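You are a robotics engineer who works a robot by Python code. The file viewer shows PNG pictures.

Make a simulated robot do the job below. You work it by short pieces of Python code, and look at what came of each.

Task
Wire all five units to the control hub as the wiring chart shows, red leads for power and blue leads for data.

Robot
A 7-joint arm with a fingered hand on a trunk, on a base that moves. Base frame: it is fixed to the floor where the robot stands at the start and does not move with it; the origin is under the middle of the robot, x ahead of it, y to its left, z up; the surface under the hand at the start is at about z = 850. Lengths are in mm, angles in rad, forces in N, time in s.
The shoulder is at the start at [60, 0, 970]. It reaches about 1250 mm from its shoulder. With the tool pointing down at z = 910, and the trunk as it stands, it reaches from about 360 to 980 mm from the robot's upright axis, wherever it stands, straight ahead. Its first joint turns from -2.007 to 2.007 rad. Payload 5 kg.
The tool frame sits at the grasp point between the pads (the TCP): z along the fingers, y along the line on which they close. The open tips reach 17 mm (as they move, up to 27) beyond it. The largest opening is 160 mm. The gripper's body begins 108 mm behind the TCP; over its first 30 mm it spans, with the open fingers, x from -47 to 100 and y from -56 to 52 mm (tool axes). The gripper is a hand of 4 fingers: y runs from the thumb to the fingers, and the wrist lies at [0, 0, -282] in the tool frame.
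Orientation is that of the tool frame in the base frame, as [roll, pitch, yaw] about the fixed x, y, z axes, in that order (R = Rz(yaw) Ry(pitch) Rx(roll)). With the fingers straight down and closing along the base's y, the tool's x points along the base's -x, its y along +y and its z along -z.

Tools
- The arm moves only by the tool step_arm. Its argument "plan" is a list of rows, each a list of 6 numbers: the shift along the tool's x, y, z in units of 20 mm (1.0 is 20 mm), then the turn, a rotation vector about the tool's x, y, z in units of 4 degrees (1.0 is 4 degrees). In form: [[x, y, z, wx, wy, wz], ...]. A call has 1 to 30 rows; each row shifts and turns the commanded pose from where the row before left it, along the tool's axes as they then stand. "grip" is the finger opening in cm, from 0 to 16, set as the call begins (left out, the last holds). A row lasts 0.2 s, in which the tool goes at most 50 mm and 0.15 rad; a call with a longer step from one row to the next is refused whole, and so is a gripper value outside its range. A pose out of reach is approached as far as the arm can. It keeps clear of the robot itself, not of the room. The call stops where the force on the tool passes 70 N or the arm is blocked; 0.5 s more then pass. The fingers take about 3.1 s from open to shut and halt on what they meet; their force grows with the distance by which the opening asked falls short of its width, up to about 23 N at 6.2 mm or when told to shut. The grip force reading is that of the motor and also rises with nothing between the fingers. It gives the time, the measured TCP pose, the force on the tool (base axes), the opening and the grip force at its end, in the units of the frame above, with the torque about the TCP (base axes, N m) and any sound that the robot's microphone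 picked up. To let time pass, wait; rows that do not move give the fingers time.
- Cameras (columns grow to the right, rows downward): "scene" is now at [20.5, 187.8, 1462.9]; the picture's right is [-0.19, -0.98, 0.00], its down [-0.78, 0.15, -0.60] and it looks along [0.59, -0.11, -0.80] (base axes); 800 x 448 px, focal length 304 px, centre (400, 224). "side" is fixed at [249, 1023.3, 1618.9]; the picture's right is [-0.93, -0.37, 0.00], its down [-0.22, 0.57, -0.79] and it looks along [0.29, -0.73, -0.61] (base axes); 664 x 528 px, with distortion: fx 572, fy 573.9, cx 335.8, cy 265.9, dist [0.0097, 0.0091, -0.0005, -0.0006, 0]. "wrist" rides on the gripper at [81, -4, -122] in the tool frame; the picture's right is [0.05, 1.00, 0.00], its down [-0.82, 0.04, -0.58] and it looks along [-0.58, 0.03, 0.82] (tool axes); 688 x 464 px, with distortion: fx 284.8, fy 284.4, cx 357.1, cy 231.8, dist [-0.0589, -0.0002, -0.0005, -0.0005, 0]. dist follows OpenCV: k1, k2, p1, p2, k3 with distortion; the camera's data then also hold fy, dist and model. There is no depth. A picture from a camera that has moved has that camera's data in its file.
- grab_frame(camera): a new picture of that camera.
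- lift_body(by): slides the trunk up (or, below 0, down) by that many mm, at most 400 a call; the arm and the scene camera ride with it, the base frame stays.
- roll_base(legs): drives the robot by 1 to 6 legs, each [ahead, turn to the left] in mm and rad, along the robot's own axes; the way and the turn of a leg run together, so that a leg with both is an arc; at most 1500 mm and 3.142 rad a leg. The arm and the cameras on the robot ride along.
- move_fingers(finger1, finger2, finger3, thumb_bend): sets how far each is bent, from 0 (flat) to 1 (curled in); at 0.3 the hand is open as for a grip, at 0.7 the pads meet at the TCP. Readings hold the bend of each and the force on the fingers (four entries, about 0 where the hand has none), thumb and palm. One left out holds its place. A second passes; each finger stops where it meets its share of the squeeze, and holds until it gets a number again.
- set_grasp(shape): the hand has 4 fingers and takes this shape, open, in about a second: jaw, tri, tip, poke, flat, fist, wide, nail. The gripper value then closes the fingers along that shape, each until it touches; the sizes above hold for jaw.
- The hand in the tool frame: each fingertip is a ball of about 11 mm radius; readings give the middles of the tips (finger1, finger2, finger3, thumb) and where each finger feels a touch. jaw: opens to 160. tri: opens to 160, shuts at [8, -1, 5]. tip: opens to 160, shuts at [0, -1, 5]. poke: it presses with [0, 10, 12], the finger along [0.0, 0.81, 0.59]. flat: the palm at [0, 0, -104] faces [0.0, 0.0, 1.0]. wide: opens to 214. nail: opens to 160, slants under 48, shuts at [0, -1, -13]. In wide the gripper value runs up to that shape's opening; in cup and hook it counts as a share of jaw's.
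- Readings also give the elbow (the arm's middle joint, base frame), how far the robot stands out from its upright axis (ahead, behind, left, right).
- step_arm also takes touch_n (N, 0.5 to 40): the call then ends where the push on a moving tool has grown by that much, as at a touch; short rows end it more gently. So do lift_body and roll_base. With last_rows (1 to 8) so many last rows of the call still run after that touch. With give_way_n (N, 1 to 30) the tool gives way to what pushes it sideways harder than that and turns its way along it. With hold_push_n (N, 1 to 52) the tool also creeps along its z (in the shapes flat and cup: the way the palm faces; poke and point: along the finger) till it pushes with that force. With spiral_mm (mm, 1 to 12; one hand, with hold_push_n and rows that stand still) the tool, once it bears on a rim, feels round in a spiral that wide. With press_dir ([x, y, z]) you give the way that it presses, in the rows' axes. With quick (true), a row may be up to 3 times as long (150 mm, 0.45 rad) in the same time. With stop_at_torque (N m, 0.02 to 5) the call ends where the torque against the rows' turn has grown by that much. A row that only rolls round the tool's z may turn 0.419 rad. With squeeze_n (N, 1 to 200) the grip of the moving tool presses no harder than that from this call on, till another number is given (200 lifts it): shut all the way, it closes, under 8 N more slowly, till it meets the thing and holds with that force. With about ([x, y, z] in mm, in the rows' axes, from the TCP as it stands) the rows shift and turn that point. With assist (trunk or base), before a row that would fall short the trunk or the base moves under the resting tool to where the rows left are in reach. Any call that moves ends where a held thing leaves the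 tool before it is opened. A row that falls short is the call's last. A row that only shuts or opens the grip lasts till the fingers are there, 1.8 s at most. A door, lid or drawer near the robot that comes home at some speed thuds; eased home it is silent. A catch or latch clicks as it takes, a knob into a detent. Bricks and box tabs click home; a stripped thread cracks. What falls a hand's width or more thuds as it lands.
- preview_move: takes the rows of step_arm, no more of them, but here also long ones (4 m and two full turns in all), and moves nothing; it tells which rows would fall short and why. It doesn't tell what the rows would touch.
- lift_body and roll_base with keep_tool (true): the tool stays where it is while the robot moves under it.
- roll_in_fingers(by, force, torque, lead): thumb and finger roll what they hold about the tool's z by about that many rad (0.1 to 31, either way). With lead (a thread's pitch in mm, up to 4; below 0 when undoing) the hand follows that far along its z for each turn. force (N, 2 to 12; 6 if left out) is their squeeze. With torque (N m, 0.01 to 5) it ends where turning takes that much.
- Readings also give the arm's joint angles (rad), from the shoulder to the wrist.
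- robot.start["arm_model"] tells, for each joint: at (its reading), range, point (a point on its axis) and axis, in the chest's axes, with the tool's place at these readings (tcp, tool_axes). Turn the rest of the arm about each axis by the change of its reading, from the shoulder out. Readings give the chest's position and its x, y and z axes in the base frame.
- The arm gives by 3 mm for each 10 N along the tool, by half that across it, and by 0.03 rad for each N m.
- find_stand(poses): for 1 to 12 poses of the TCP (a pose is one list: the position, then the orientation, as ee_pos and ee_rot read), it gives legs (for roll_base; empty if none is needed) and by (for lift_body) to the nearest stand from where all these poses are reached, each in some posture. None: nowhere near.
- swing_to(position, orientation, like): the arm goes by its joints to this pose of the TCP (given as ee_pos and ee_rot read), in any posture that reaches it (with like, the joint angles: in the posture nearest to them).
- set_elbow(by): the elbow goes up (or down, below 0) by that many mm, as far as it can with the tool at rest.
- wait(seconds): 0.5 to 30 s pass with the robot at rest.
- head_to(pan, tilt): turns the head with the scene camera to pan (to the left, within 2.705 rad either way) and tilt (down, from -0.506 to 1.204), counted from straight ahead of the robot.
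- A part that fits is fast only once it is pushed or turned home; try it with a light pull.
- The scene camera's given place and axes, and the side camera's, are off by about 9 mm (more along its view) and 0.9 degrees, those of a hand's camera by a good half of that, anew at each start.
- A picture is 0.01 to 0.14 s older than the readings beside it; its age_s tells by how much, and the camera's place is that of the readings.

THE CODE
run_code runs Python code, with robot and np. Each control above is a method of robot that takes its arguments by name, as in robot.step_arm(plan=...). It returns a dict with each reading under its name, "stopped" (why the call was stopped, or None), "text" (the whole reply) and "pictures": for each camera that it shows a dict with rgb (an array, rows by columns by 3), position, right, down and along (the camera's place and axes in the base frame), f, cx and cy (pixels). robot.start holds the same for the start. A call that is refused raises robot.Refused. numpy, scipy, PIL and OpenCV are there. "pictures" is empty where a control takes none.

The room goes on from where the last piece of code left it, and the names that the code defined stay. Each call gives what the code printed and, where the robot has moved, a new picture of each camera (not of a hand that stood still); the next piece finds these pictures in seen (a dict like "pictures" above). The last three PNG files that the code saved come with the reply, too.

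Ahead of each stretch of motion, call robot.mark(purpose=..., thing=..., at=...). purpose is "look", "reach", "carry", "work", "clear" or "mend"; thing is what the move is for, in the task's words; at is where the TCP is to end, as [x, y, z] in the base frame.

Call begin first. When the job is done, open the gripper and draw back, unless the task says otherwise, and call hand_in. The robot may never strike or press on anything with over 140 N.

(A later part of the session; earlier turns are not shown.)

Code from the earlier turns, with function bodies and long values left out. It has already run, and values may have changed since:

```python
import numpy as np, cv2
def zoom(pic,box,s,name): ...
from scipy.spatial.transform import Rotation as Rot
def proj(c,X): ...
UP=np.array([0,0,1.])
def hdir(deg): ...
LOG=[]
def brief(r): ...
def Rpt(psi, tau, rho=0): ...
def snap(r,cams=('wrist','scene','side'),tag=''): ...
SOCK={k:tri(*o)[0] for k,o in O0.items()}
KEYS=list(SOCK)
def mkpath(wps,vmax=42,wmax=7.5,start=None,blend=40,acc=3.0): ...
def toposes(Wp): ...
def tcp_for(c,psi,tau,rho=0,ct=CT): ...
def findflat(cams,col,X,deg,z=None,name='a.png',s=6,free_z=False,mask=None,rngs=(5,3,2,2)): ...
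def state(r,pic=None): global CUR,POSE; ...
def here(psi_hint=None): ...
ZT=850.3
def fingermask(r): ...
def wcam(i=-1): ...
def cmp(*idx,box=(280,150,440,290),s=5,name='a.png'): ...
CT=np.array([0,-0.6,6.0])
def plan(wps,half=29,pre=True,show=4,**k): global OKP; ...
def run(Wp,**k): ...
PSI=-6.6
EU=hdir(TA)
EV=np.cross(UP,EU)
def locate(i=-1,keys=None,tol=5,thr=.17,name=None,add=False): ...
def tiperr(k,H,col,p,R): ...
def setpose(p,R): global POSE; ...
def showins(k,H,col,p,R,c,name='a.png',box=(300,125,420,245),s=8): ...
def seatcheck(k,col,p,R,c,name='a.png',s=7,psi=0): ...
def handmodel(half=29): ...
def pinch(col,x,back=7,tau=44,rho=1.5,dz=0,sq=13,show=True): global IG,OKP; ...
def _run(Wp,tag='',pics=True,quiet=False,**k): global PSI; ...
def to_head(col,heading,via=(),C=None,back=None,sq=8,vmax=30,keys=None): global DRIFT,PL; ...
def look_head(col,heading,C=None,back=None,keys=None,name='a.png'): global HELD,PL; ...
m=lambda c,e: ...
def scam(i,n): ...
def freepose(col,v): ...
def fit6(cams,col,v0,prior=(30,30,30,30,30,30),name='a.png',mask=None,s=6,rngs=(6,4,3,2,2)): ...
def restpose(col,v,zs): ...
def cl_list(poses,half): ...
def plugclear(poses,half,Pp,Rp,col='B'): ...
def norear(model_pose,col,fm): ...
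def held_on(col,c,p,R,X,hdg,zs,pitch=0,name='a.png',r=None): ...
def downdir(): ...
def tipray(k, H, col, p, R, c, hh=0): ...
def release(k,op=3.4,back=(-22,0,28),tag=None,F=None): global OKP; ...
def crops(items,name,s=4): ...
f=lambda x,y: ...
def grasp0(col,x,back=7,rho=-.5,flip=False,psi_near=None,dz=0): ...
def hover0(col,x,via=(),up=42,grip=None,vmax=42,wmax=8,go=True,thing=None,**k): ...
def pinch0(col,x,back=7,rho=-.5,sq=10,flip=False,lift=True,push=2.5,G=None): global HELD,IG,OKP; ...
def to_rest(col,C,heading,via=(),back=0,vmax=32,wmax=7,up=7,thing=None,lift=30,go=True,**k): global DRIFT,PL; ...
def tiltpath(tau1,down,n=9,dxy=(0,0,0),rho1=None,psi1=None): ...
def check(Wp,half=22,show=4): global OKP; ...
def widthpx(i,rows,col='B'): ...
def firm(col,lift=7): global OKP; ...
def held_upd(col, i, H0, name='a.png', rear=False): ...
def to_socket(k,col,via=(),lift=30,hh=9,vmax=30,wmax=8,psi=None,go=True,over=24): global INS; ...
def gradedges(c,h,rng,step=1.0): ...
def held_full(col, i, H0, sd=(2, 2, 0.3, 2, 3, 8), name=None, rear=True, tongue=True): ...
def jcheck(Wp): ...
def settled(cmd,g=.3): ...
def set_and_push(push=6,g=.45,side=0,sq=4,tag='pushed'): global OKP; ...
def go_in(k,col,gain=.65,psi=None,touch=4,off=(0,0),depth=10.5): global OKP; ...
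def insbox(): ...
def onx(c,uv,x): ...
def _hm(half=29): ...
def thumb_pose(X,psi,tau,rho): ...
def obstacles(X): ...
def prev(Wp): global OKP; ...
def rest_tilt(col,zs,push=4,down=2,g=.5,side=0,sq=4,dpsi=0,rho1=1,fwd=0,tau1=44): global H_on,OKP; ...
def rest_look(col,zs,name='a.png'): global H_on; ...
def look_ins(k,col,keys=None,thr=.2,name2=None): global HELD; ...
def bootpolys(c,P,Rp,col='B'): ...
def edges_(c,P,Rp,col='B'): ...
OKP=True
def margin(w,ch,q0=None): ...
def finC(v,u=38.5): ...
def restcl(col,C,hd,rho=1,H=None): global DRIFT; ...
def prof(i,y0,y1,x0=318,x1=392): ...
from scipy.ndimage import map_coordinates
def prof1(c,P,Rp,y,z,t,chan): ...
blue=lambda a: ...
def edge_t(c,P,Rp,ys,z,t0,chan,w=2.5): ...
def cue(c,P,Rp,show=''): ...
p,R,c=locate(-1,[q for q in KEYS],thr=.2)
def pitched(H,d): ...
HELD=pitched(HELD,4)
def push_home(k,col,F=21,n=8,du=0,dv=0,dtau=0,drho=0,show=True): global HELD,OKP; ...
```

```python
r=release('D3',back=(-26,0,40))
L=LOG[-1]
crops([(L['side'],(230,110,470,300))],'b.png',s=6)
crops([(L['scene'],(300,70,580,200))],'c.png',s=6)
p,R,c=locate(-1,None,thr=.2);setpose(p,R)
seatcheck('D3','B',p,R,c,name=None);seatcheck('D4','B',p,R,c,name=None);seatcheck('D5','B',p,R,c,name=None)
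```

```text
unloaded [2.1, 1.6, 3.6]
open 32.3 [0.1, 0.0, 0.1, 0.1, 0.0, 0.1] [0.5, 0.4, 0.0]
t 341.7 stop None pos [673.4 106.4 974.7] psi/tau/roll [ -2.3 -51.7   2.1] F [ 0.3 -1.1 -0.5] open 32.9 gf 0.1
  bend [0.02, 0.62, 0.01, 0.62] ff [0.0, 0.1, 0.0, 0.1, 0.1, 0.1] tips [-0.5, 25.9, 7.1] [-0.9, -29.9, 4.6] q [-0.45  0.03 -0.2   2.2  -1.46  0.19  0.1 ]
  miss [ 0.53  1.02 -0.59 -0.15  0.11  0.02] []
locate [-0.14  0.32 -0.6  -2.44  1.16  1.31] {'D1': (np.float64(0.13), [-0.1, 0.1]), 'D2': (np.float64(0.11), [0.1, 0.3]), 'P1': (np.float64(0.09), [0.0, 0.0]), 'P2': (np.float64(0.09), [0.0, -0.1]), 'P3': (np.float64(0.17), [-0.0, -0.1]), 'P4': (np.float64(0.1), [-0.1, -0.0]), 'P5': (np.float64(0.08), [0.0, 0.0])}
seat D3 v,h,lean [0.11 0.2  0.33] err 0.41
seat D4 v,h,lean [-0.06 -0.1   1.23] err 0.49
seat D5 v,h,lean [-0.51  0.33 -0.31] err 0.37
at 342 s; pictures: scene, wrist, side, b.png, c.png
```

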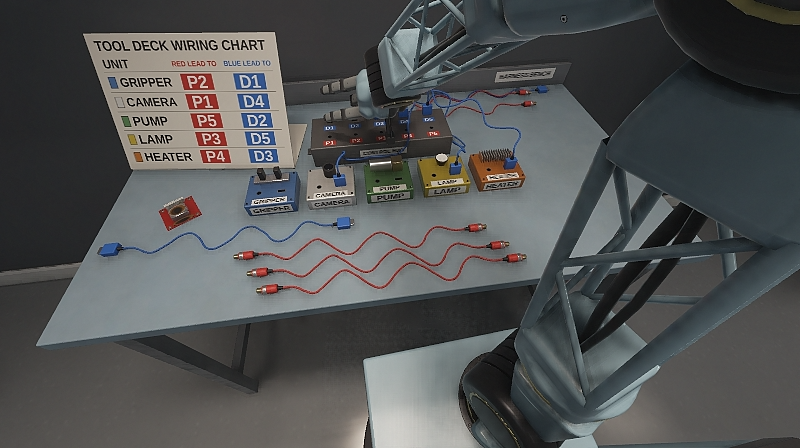

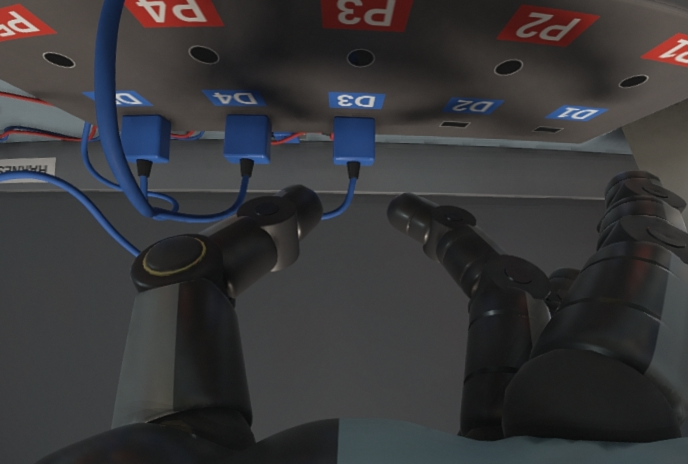

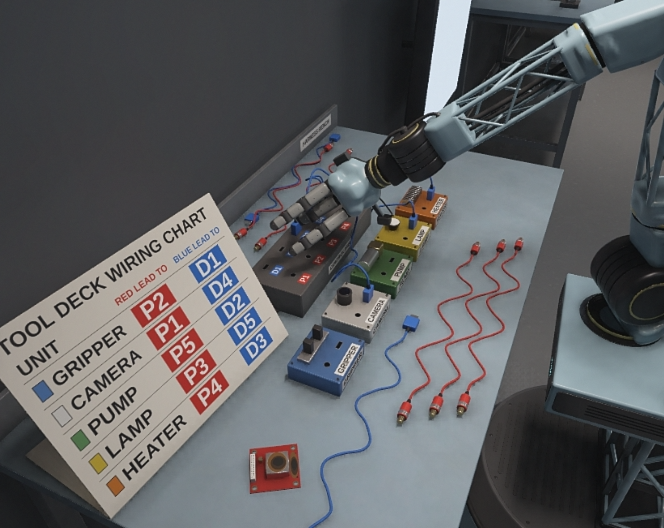

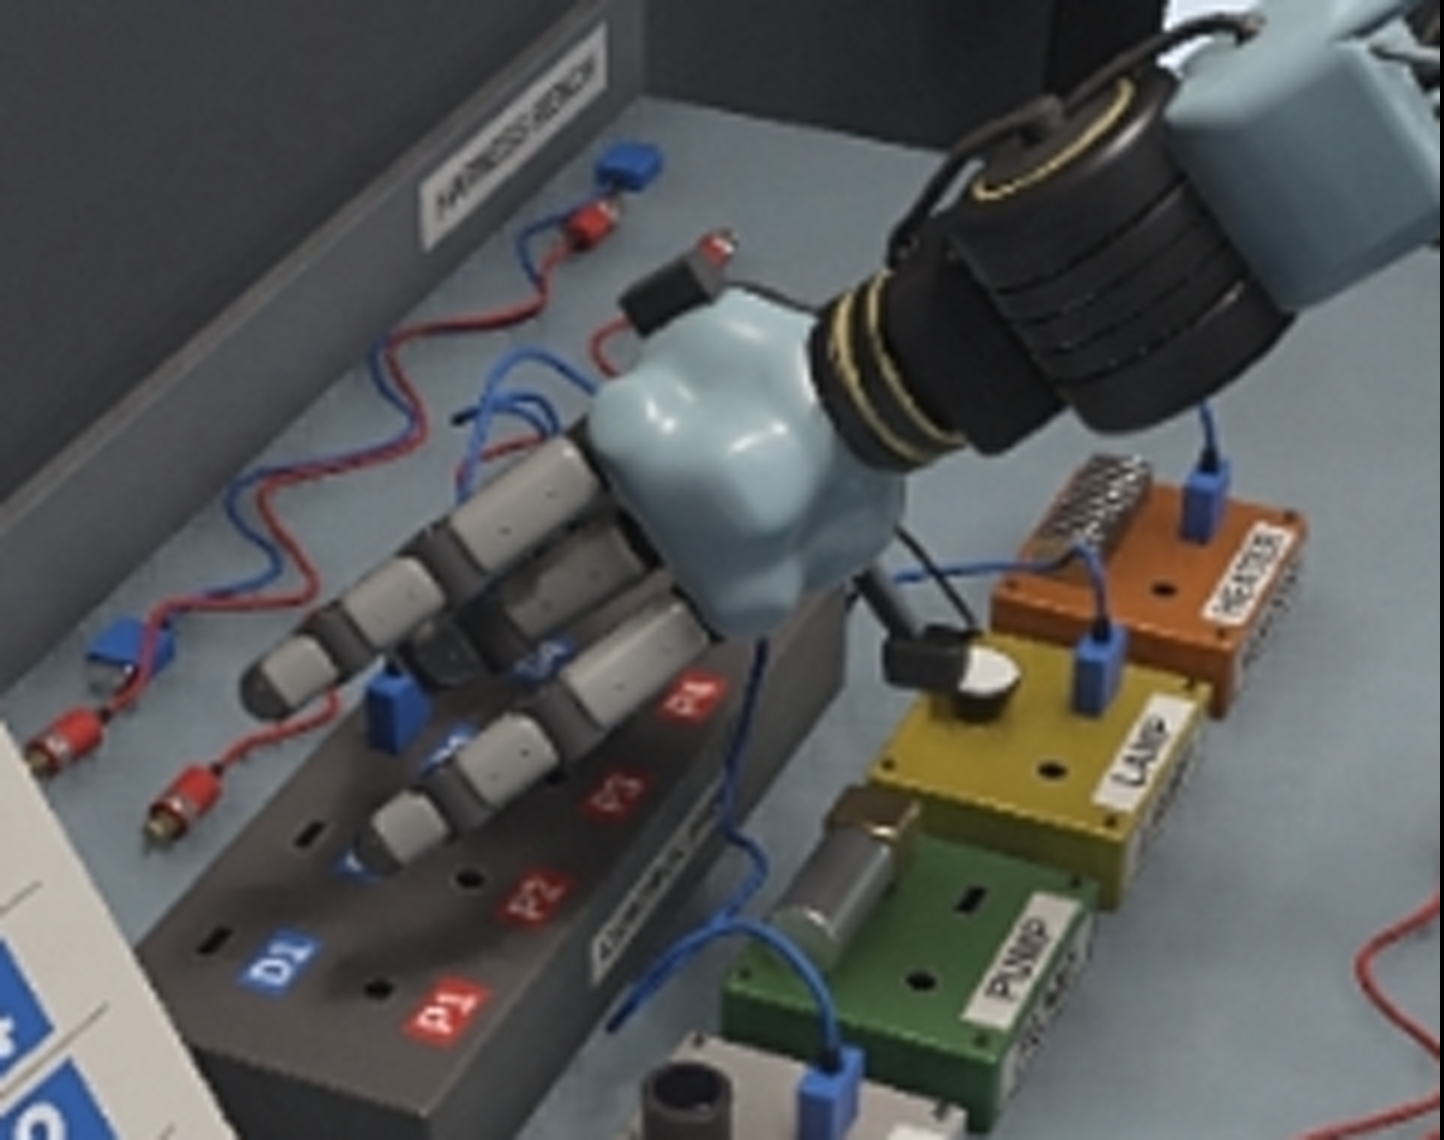

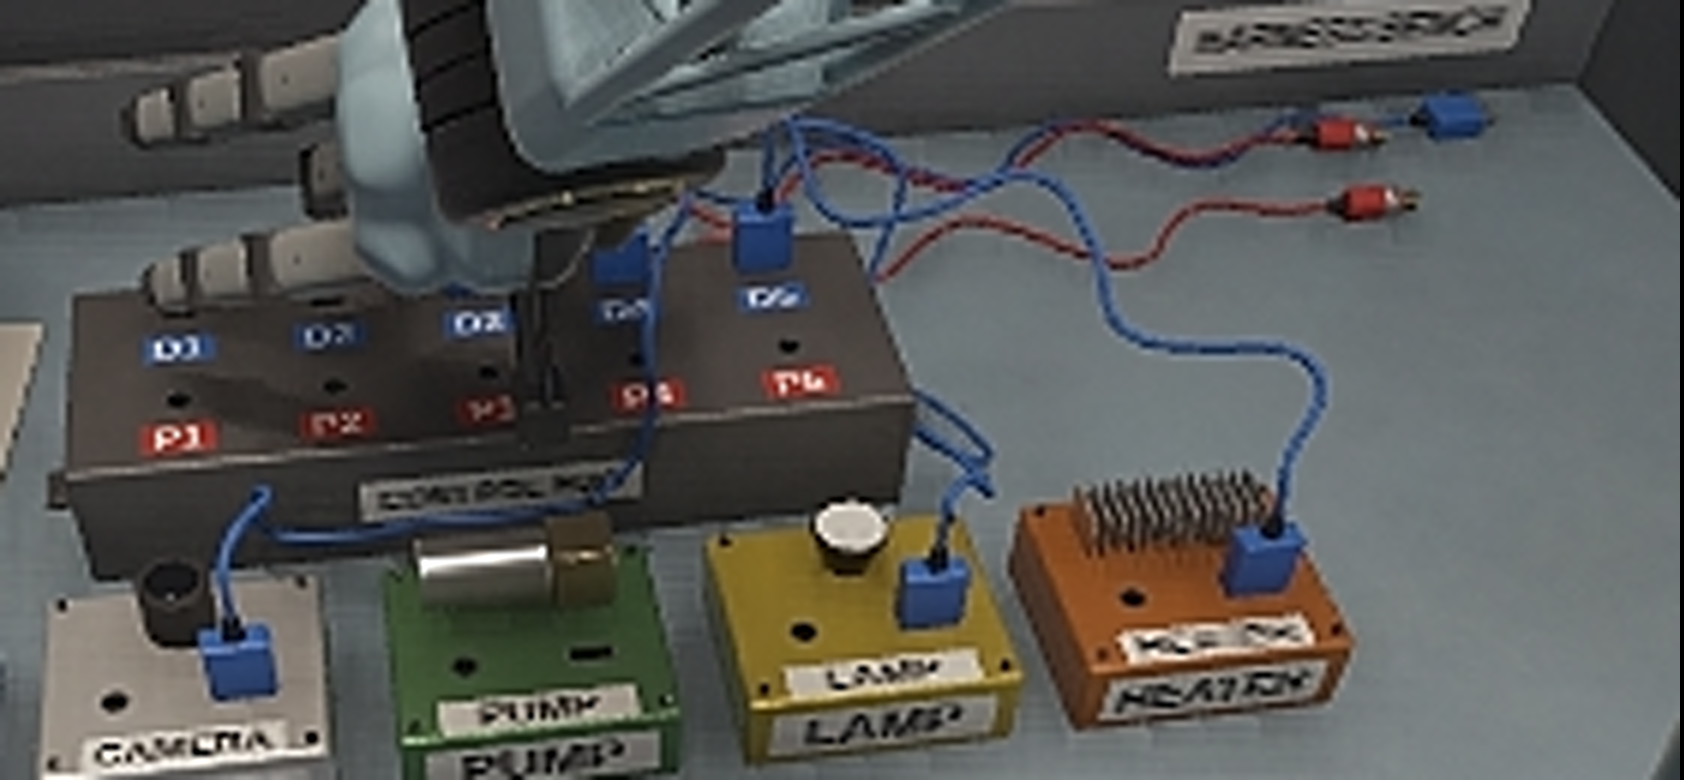

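```python
def grasp1(col,x,tau=44,back=7,rho=3,flip=False,psi_near=None,hp=15):
    psi=(x[2]-181) if not flip else x[2]+1
    h=PSI if psi_near is None else psi_near;psi+=360*np.round((h-psi)/360)
    return tcp_for(np.r_[x[:2],ZT+hp]-back*hdir(x[2]),psi,-tau if flip else tau,rho)
i=[j for j,l in enumerate(LOG) if l['tag']=='rolled'][-1]
xr=findflat([wcam(i)],'R',(762,-379),-94.5,name='a.png',s=8,rngs=(8,5,3,2,2))
for rho in(-3,0,3):
    G=grasp1('R',xr,rho=rho,psi_near=-276);print(rho,G,cl_list(toposes([G]),25)[:5])
G=grasp1('R',xr,rho=3,psi_near=-276)
via=[np.r_[655,100,1035,-10,-38,1],np.r_[610,-70,1090,-85,-5,0],np.r_[640,-290,1060,-190,8,0],G+[-25,-5,95,14,-10,0],G+[0,0,42,0,0,0]]
Wp=plan(via,25,pre=False,vmax=42,wmax=8.2,blend=45);print(len(Wp));jcheck(Wp)
```

```text
plug [ 761.28 -376.71  -93.34] err 0.30 [70]
-3 [ 760.77 -366.17  868.84 -274.34   44.     -3.  ] [(np.float64(-10.4), 'table', 'f3'), (np.float64(31.1), 'board', 'thumb'), (np.float64(51.1), 'wall', 'thumb'), (np.float64(130.7), 'hub', 'wrist'), (np.float64(133.9), 'plug D5', 'wrist')]
0 [ 760.95 -366.18  868.9  -274.34   44.      0.  ] [(np.float64(-3.9), 'table', 'f3'), (np.float64(28.9), 'board', 'thumb'), (np.float64(48.9), 'wall', 'thumb'), (np.float64(134.4), 'hub', 'wrist'), (np.float64(138.5), 'plug D5', 'wrist')]
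3 [ 761.14 -366.2   868.94 -274.34   44.      3.  ] [(np.float64(-1.7), 'table', 'nail'), (np.float64(26.8), 'board', 'thumb'), (np.float64(46.8), 'wall', 'thumb'), (np.float64(138.1), 'hub', 'wrist'), (np.float64(143.2), 'plug D5', 'wrist')]
clear: plug D3/nail 26.3@0, plug D3/thumb 27.7@0, plug D3/f2 29.4@0, board/thumb 32.5@39
40
joint margins [1.51 0.32 1.36 0.36 1.39 0.55 0.31] j2min 0.00 ikerr 0.000 end [-0.38  1.   -1.2   1.3   0.21  1.03  2.69]
at 342 s; pictures: a.png
```

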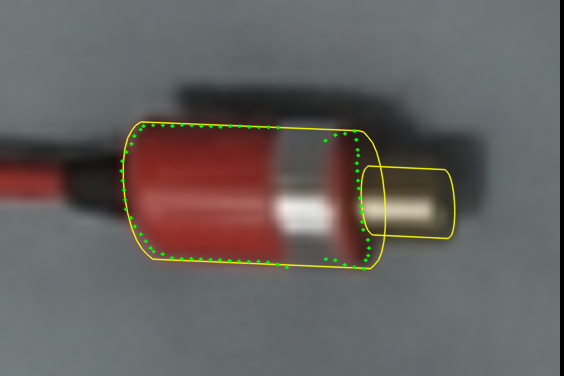

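```python
Wp=plan(via,25,vmax=42,wmax=8.2,blend=45)
robot.mark(purpose='reach',thing='red lead behind the hub, right plug',at=G[:3].round().tolist())
r=run(Wp,tag='hover',grip=2.8)
xr=findflat([wcam(-1)],'R',xr[:2],xr[2],name='a.png',s=8,mask=fingermask(r),rngs=(8,5,3,2,2))
```

```text
clear: plug D3/nail 26.3@0, plug D3/thumb 27.7@0, plug D3/f2 29.4@0, board/thumb 32.5@39
39 rows; every row is in reach
t 350.7 stop None pos [ 760.  -366.   910.7] psi/tau/roll [85.6 44.1  3.1] F [-0.4 -0.9 -0.3] open 28.7 gf 0.0
  bend [0.01, 0.63, 0.01, 0.63] ff [0.1, 0.0, 0.0, 0.1, 0.1, 0.1] tips [-0.1, 24.7, 5.9] [-0.4, -27.4, 3.8] q [-0.4   1.01 -1.22  1.31  0.22  1.03  2.68]
  miss [ 0.34  0.82 -0.75  0.01  0.12  0.02] []
plug [ 763.44 -379.43  -93.28] err 0.44 [94]
at 351 s; pictures: scene, wrist, side, a.png
```

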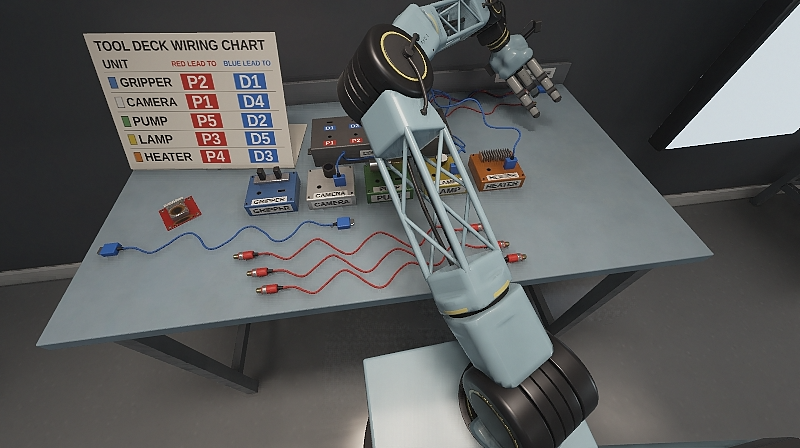

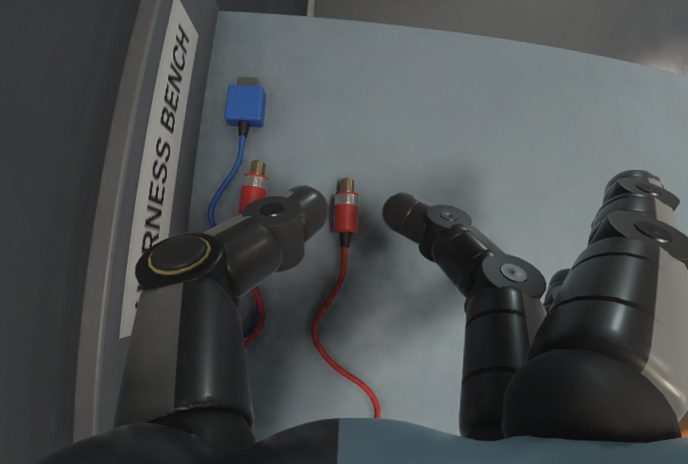

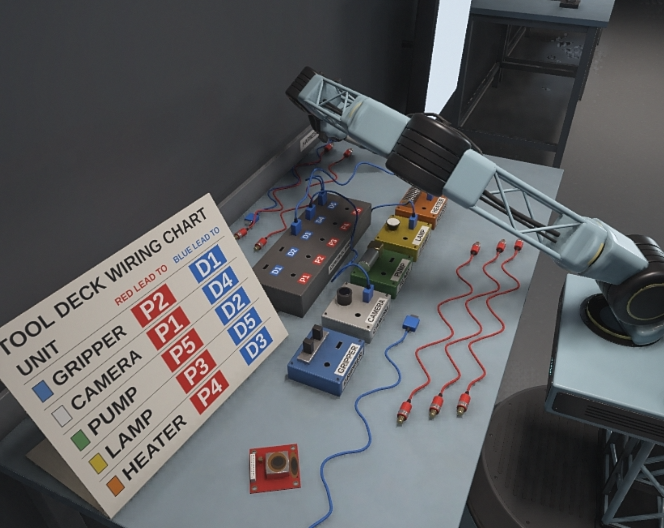

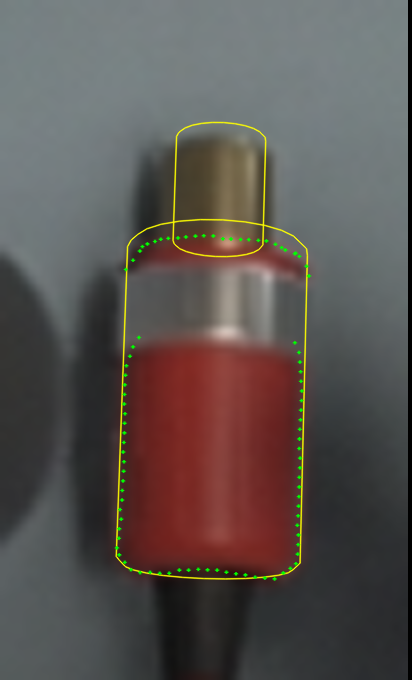

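```python
xr[:2]-=.6*hdir(xr[2])[:2];settled(Wp[-1])
def down1(G,sq=8):
    global OKP
    h=here();OKP=True
    A=mkpath([G+[0,0,min(22,(h[2]-G[2])*.6),0,0,0],G+[0,0,4,0,0,0]],vmax=13,wmax=6,blend=8,acc=2)
    r=run(A,pics=False,quiet=True)
    r=run(np.array([G+[0,0,4-k*1.2,0,0,0] for k in range(10)]),pics=False,touch_n=2.5,quiet=True,squeeze_n=sq)
    p,R=POSE;print('touch',r['stopped'] is not None,r.get('touch'),'off',here()-G,'pinch height %.1f'%((p+R@CT)[2]-ZT),r['finger forces'],r['force'])
    snap(r,cams=('wrist',),tag='down');return r
G=grasp1('R',xr,rho=2.8,psi_near=-276,hp=14)
r=down1(G)
zoom(LOG[-1]['wrist'],(270,130,440,270),6,'a.png')
```

```text
touch True [None, None, None, [-7.7, -29.9, 18.7]] off [0.08 0.29 3.42 0.13 0.08 0.17] pinch height 16.7 [0.0, 0.1, 0.1, 0.1, 1.6, 0.1] [-0.1, 0.1, 2.8]
at 354 s; pictures: scene, wrist, side, a.png
```

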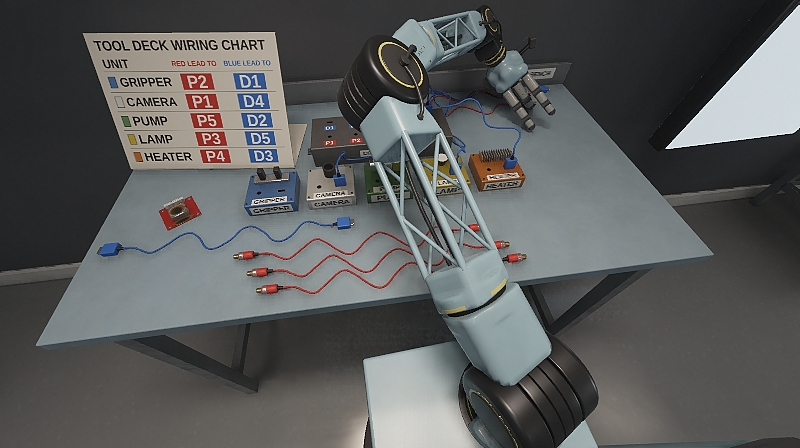

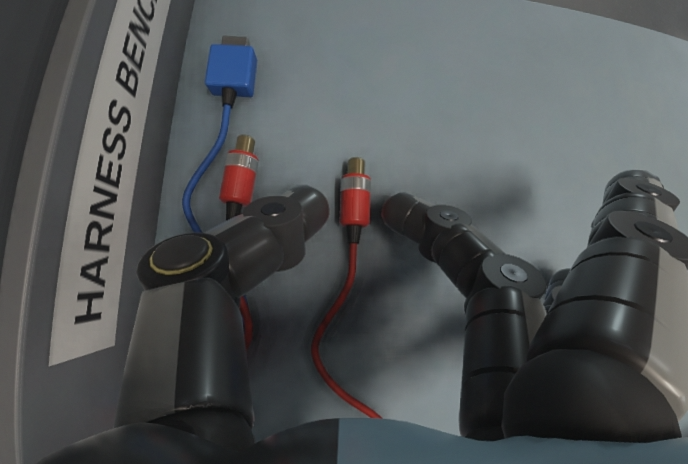

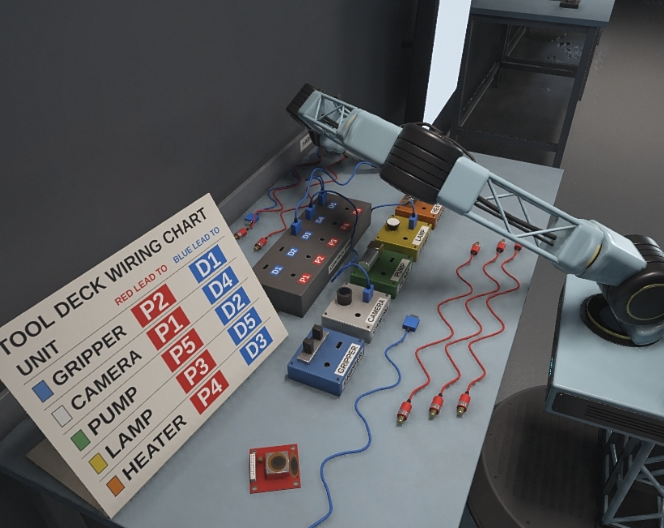

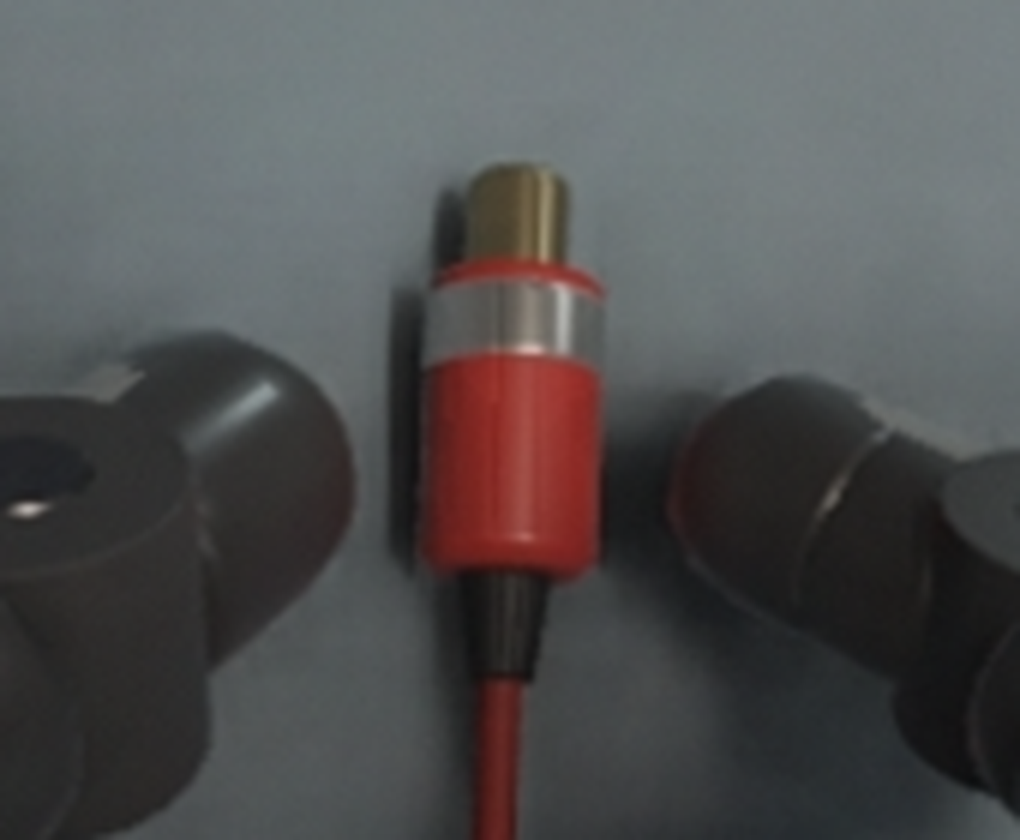

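```python
r=state(robot.move_fingers(finger2=.74,thumb_bend=.74));brief(r);print(r.get('touch'))
snap(r,cams=('wrist',),tag='pinched');IG=len(LOG)-1
cmp(-2,-1,box=(300,140,410,260),s=6)
```

```text
t 354.9 stop None pos [ 761.9 -368.2  869.5] psi/tau/roll [85.8 44.1  3. ] F [ 0.17 -0.07  0.69] open 133.1 gf 1.5
  bend [0.01, 0.7, 0.01, 0.66] ff [0.0, 1.7, 0.0, 0.1, 1.4, 0.1] tips [-0.3, 13.4, 3.8] [0.3, -18.7, 3.9] q [-0.39  1.05 -1.2   1.33  0.24  0.98  2.7 ]
[None, [-2.8, 5.2, 7.5], None, [-4.3, -8.9, 7.7]]
at 355 s; pictures: scene, wrist, side, a.png
```

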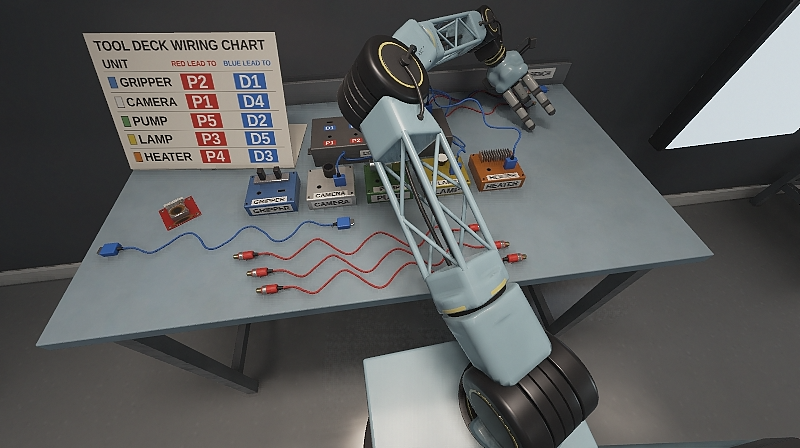

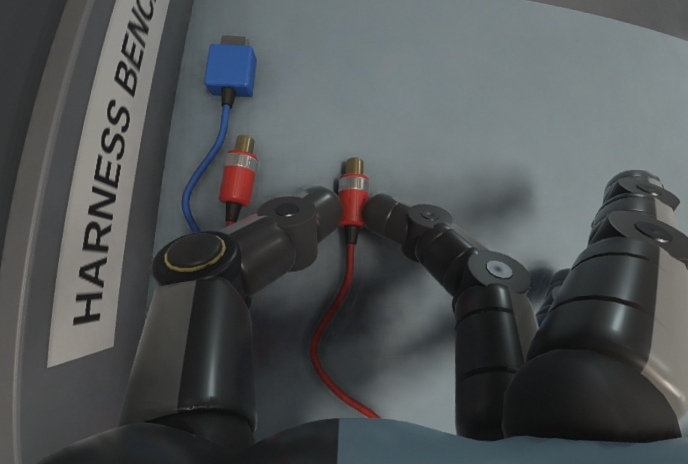

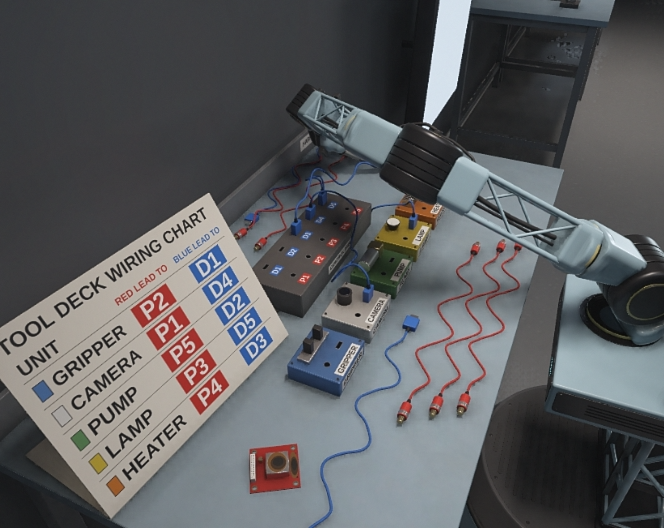

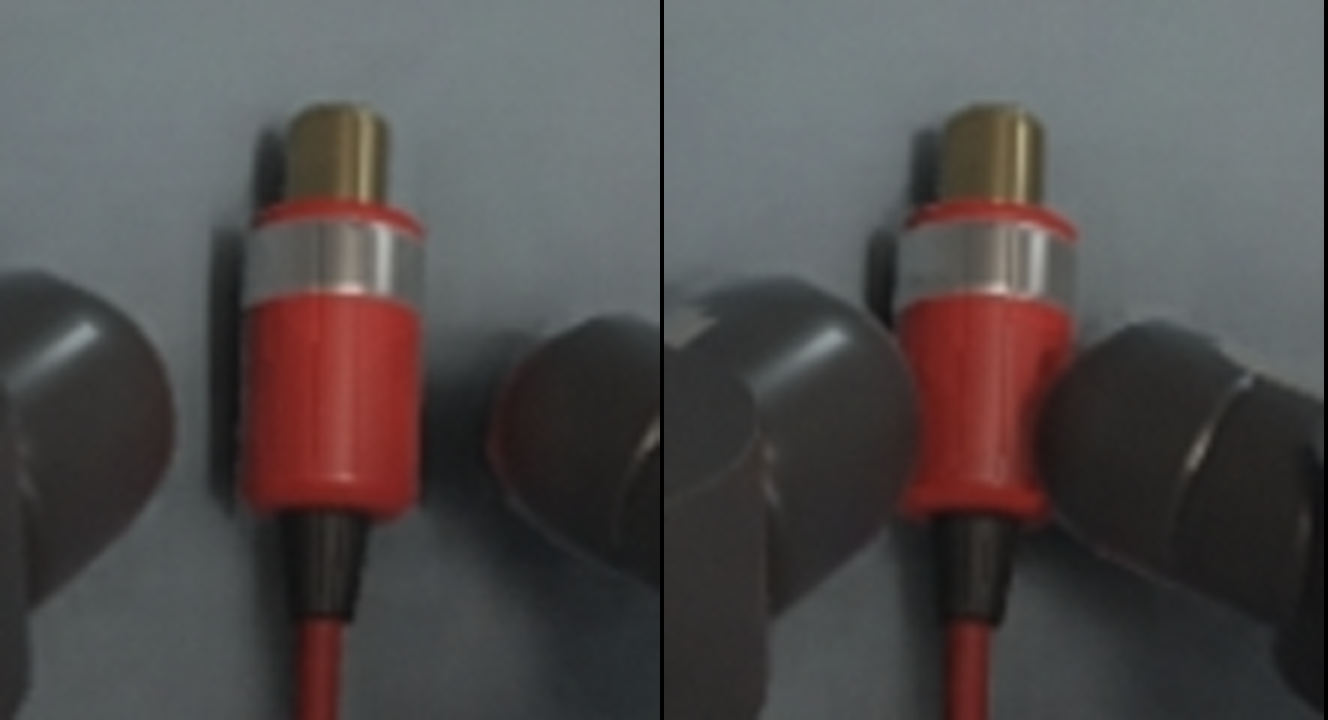

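```python
def cang(r=None):
    r=r or CUR;o=[]
    for k in(1,3):
        t=r['touch'][k]
        if t is None: o.append(None);continue
        d=np.array(t)-r['fingertips'][k];o.append((np.round(d,1).tolist(),round(float(np.degrees(np.arctan2(np.hypot(d[0],d[2]),abs(d[1])))),1)))
    print('contact',o,'ff',r['finger forces'],'F',r['force'],'z',r['ee_pos'][2],'gap %.1f'%(r['fingertips'][1][1]-r['fingertips'][3][1]))
cang()
b=here();c0=b[:3]+Rpt(*b[3:])@CT;OKP=True
W=np.array([tcp_for(c0,b[3],b[4],b[5]-f*1.0) for f in(0,.4,.8,1,1,1)])
r=run(W,pics=False,hold_push_n=6,press_dir=downdir(),squeeze_n=3);cang()
snap(r,cams=('wrist',),tag='pressed');cmp(-2,-1,box=(300,140,410,260),s=6)
```

```text
contact [([-2.5, -8.2, 3.7], 28.6), ([-4.6, 9.8, 3.8], 31.3)] ff [0.0, 1.7, 0.0, 0.1, 1.4, 0.1] F [0.3, -0.5, 0.4] z 869.5 gap 32.1
t 356.2 stop None pos [ 762.3 -368.4  870.6] psi/tau/roll [85.8 44.1  1.9] F [-0.16 -0.13  6.15] open 131.8 gf 4.9
  bend [0.01, 0.69, 0.01, 0.67] ff [0.0, 3.5, 0.0, 0.1, 6.2, 0.0] tips [-0.1, 13.7, 4.6] [0.6, -17.7, 3.9] q [-0.4   1.04 -1.2   1.35  0.25  0.96  2.7 ]
  miss [-0.13  2.57 -0.1  -0.1  -0.04 -0.1 ] []
contact [([-3.2, -6.9, 2.6], 30.9), ([-5.9, 4.7, 7.4], 63.6)] ff [0.0, 3.5, 0.0, 0.1, 6.2, 0.0] F [0.5, 0.8, 6.3] z 870.6 gap 31.4
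at 356 s; pictures: scene, wrist, side, a.png
```

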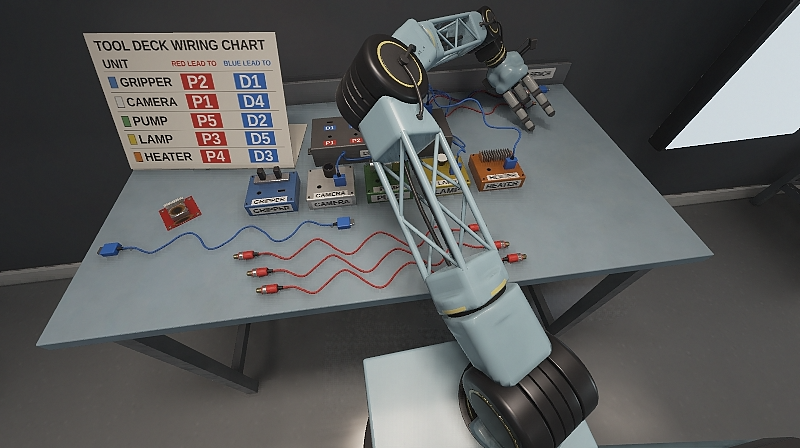

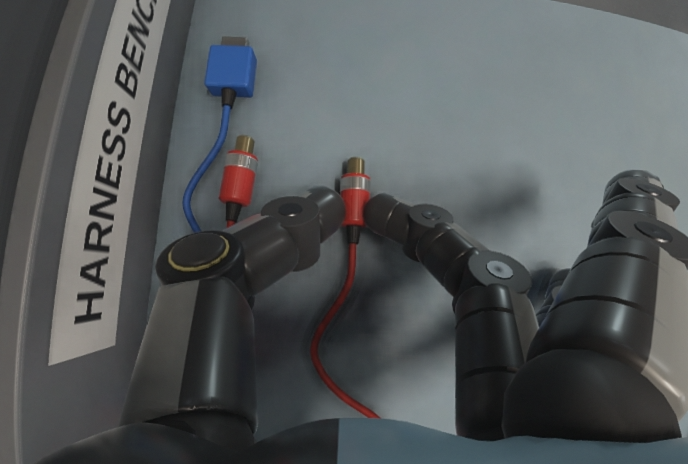

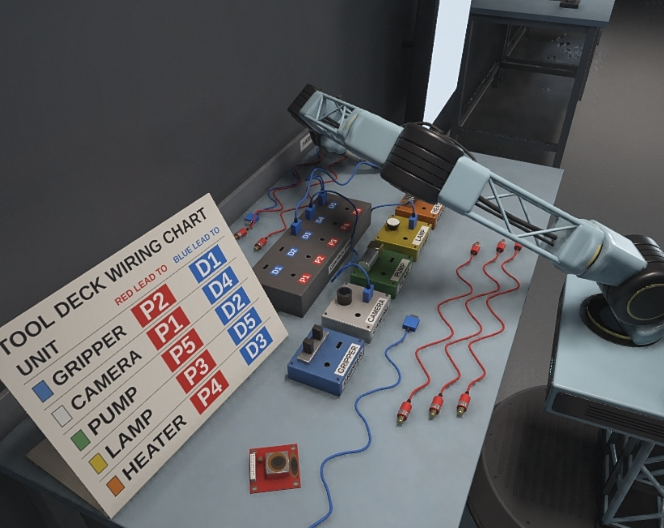

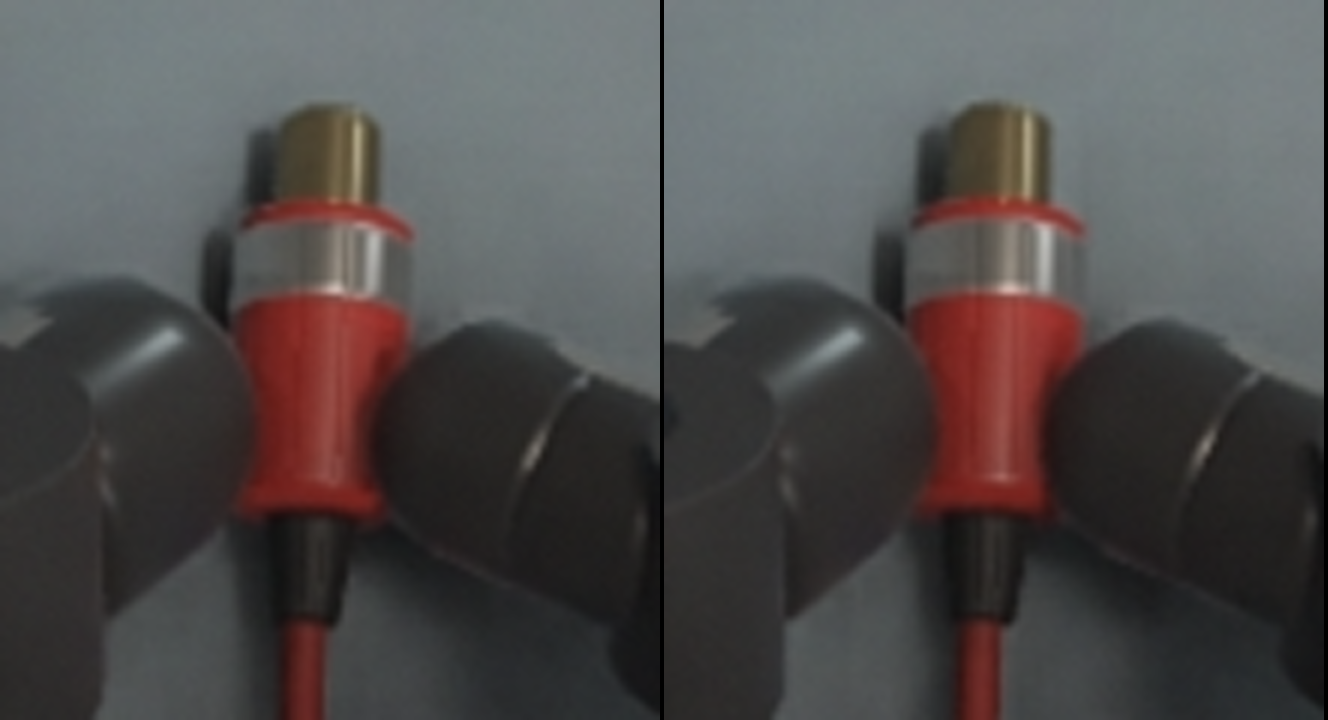

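```python
robot.mark(purpose='carry',thing='red lead',at=[762,-368,880])
b=here();OKP=True
r=run(np.array([b+[0,0,z,0,0,0] for z in(0,.3,.6,1,1.5,2.5,4,6,8)]),pics=False,squeeze_n=8);cang()
snap(r,cams=('wrist',),tag='lifted');cmp(-2,-1,box=(300,140,410,260),s=6)
```

```text
t 358.7 stop stopped in row 8: the held thing left the tool; the commanded pose is now the measured one pos [ 761.9 -367.9  873.9] psi/tau/roll [85.8 43.9  2.1] F [ 0.7 -0.6  0.5] open 131.3 gf 0.1
  bend [0.01, 0.71, 0.01, 0.68] ff [0.0, 0.4, 0.0, 0.0, 0.3, 0.0] tips [-0.3, 10.4, 3.8] [0.0, -17.0, 4.1] q [-0.4   1.04 -1.2   1.34  0.24  0.97  2.7 ]
  miss [ 1.1  -2.18 -3.33  0.03 -0.09  0.05] []
contact [([-5.6, -4.5, 8.3], 65.8), ([-5.2, 9.6, 4.1], 34.6)] ff [0.0, 0.4, 0.0, 0.0, 0.3, 0.0] F [0.7, -0.6, 0.5] z 873.9 gap 27.4
at 359 s; pictures: scene, wrist, side, a.png
```

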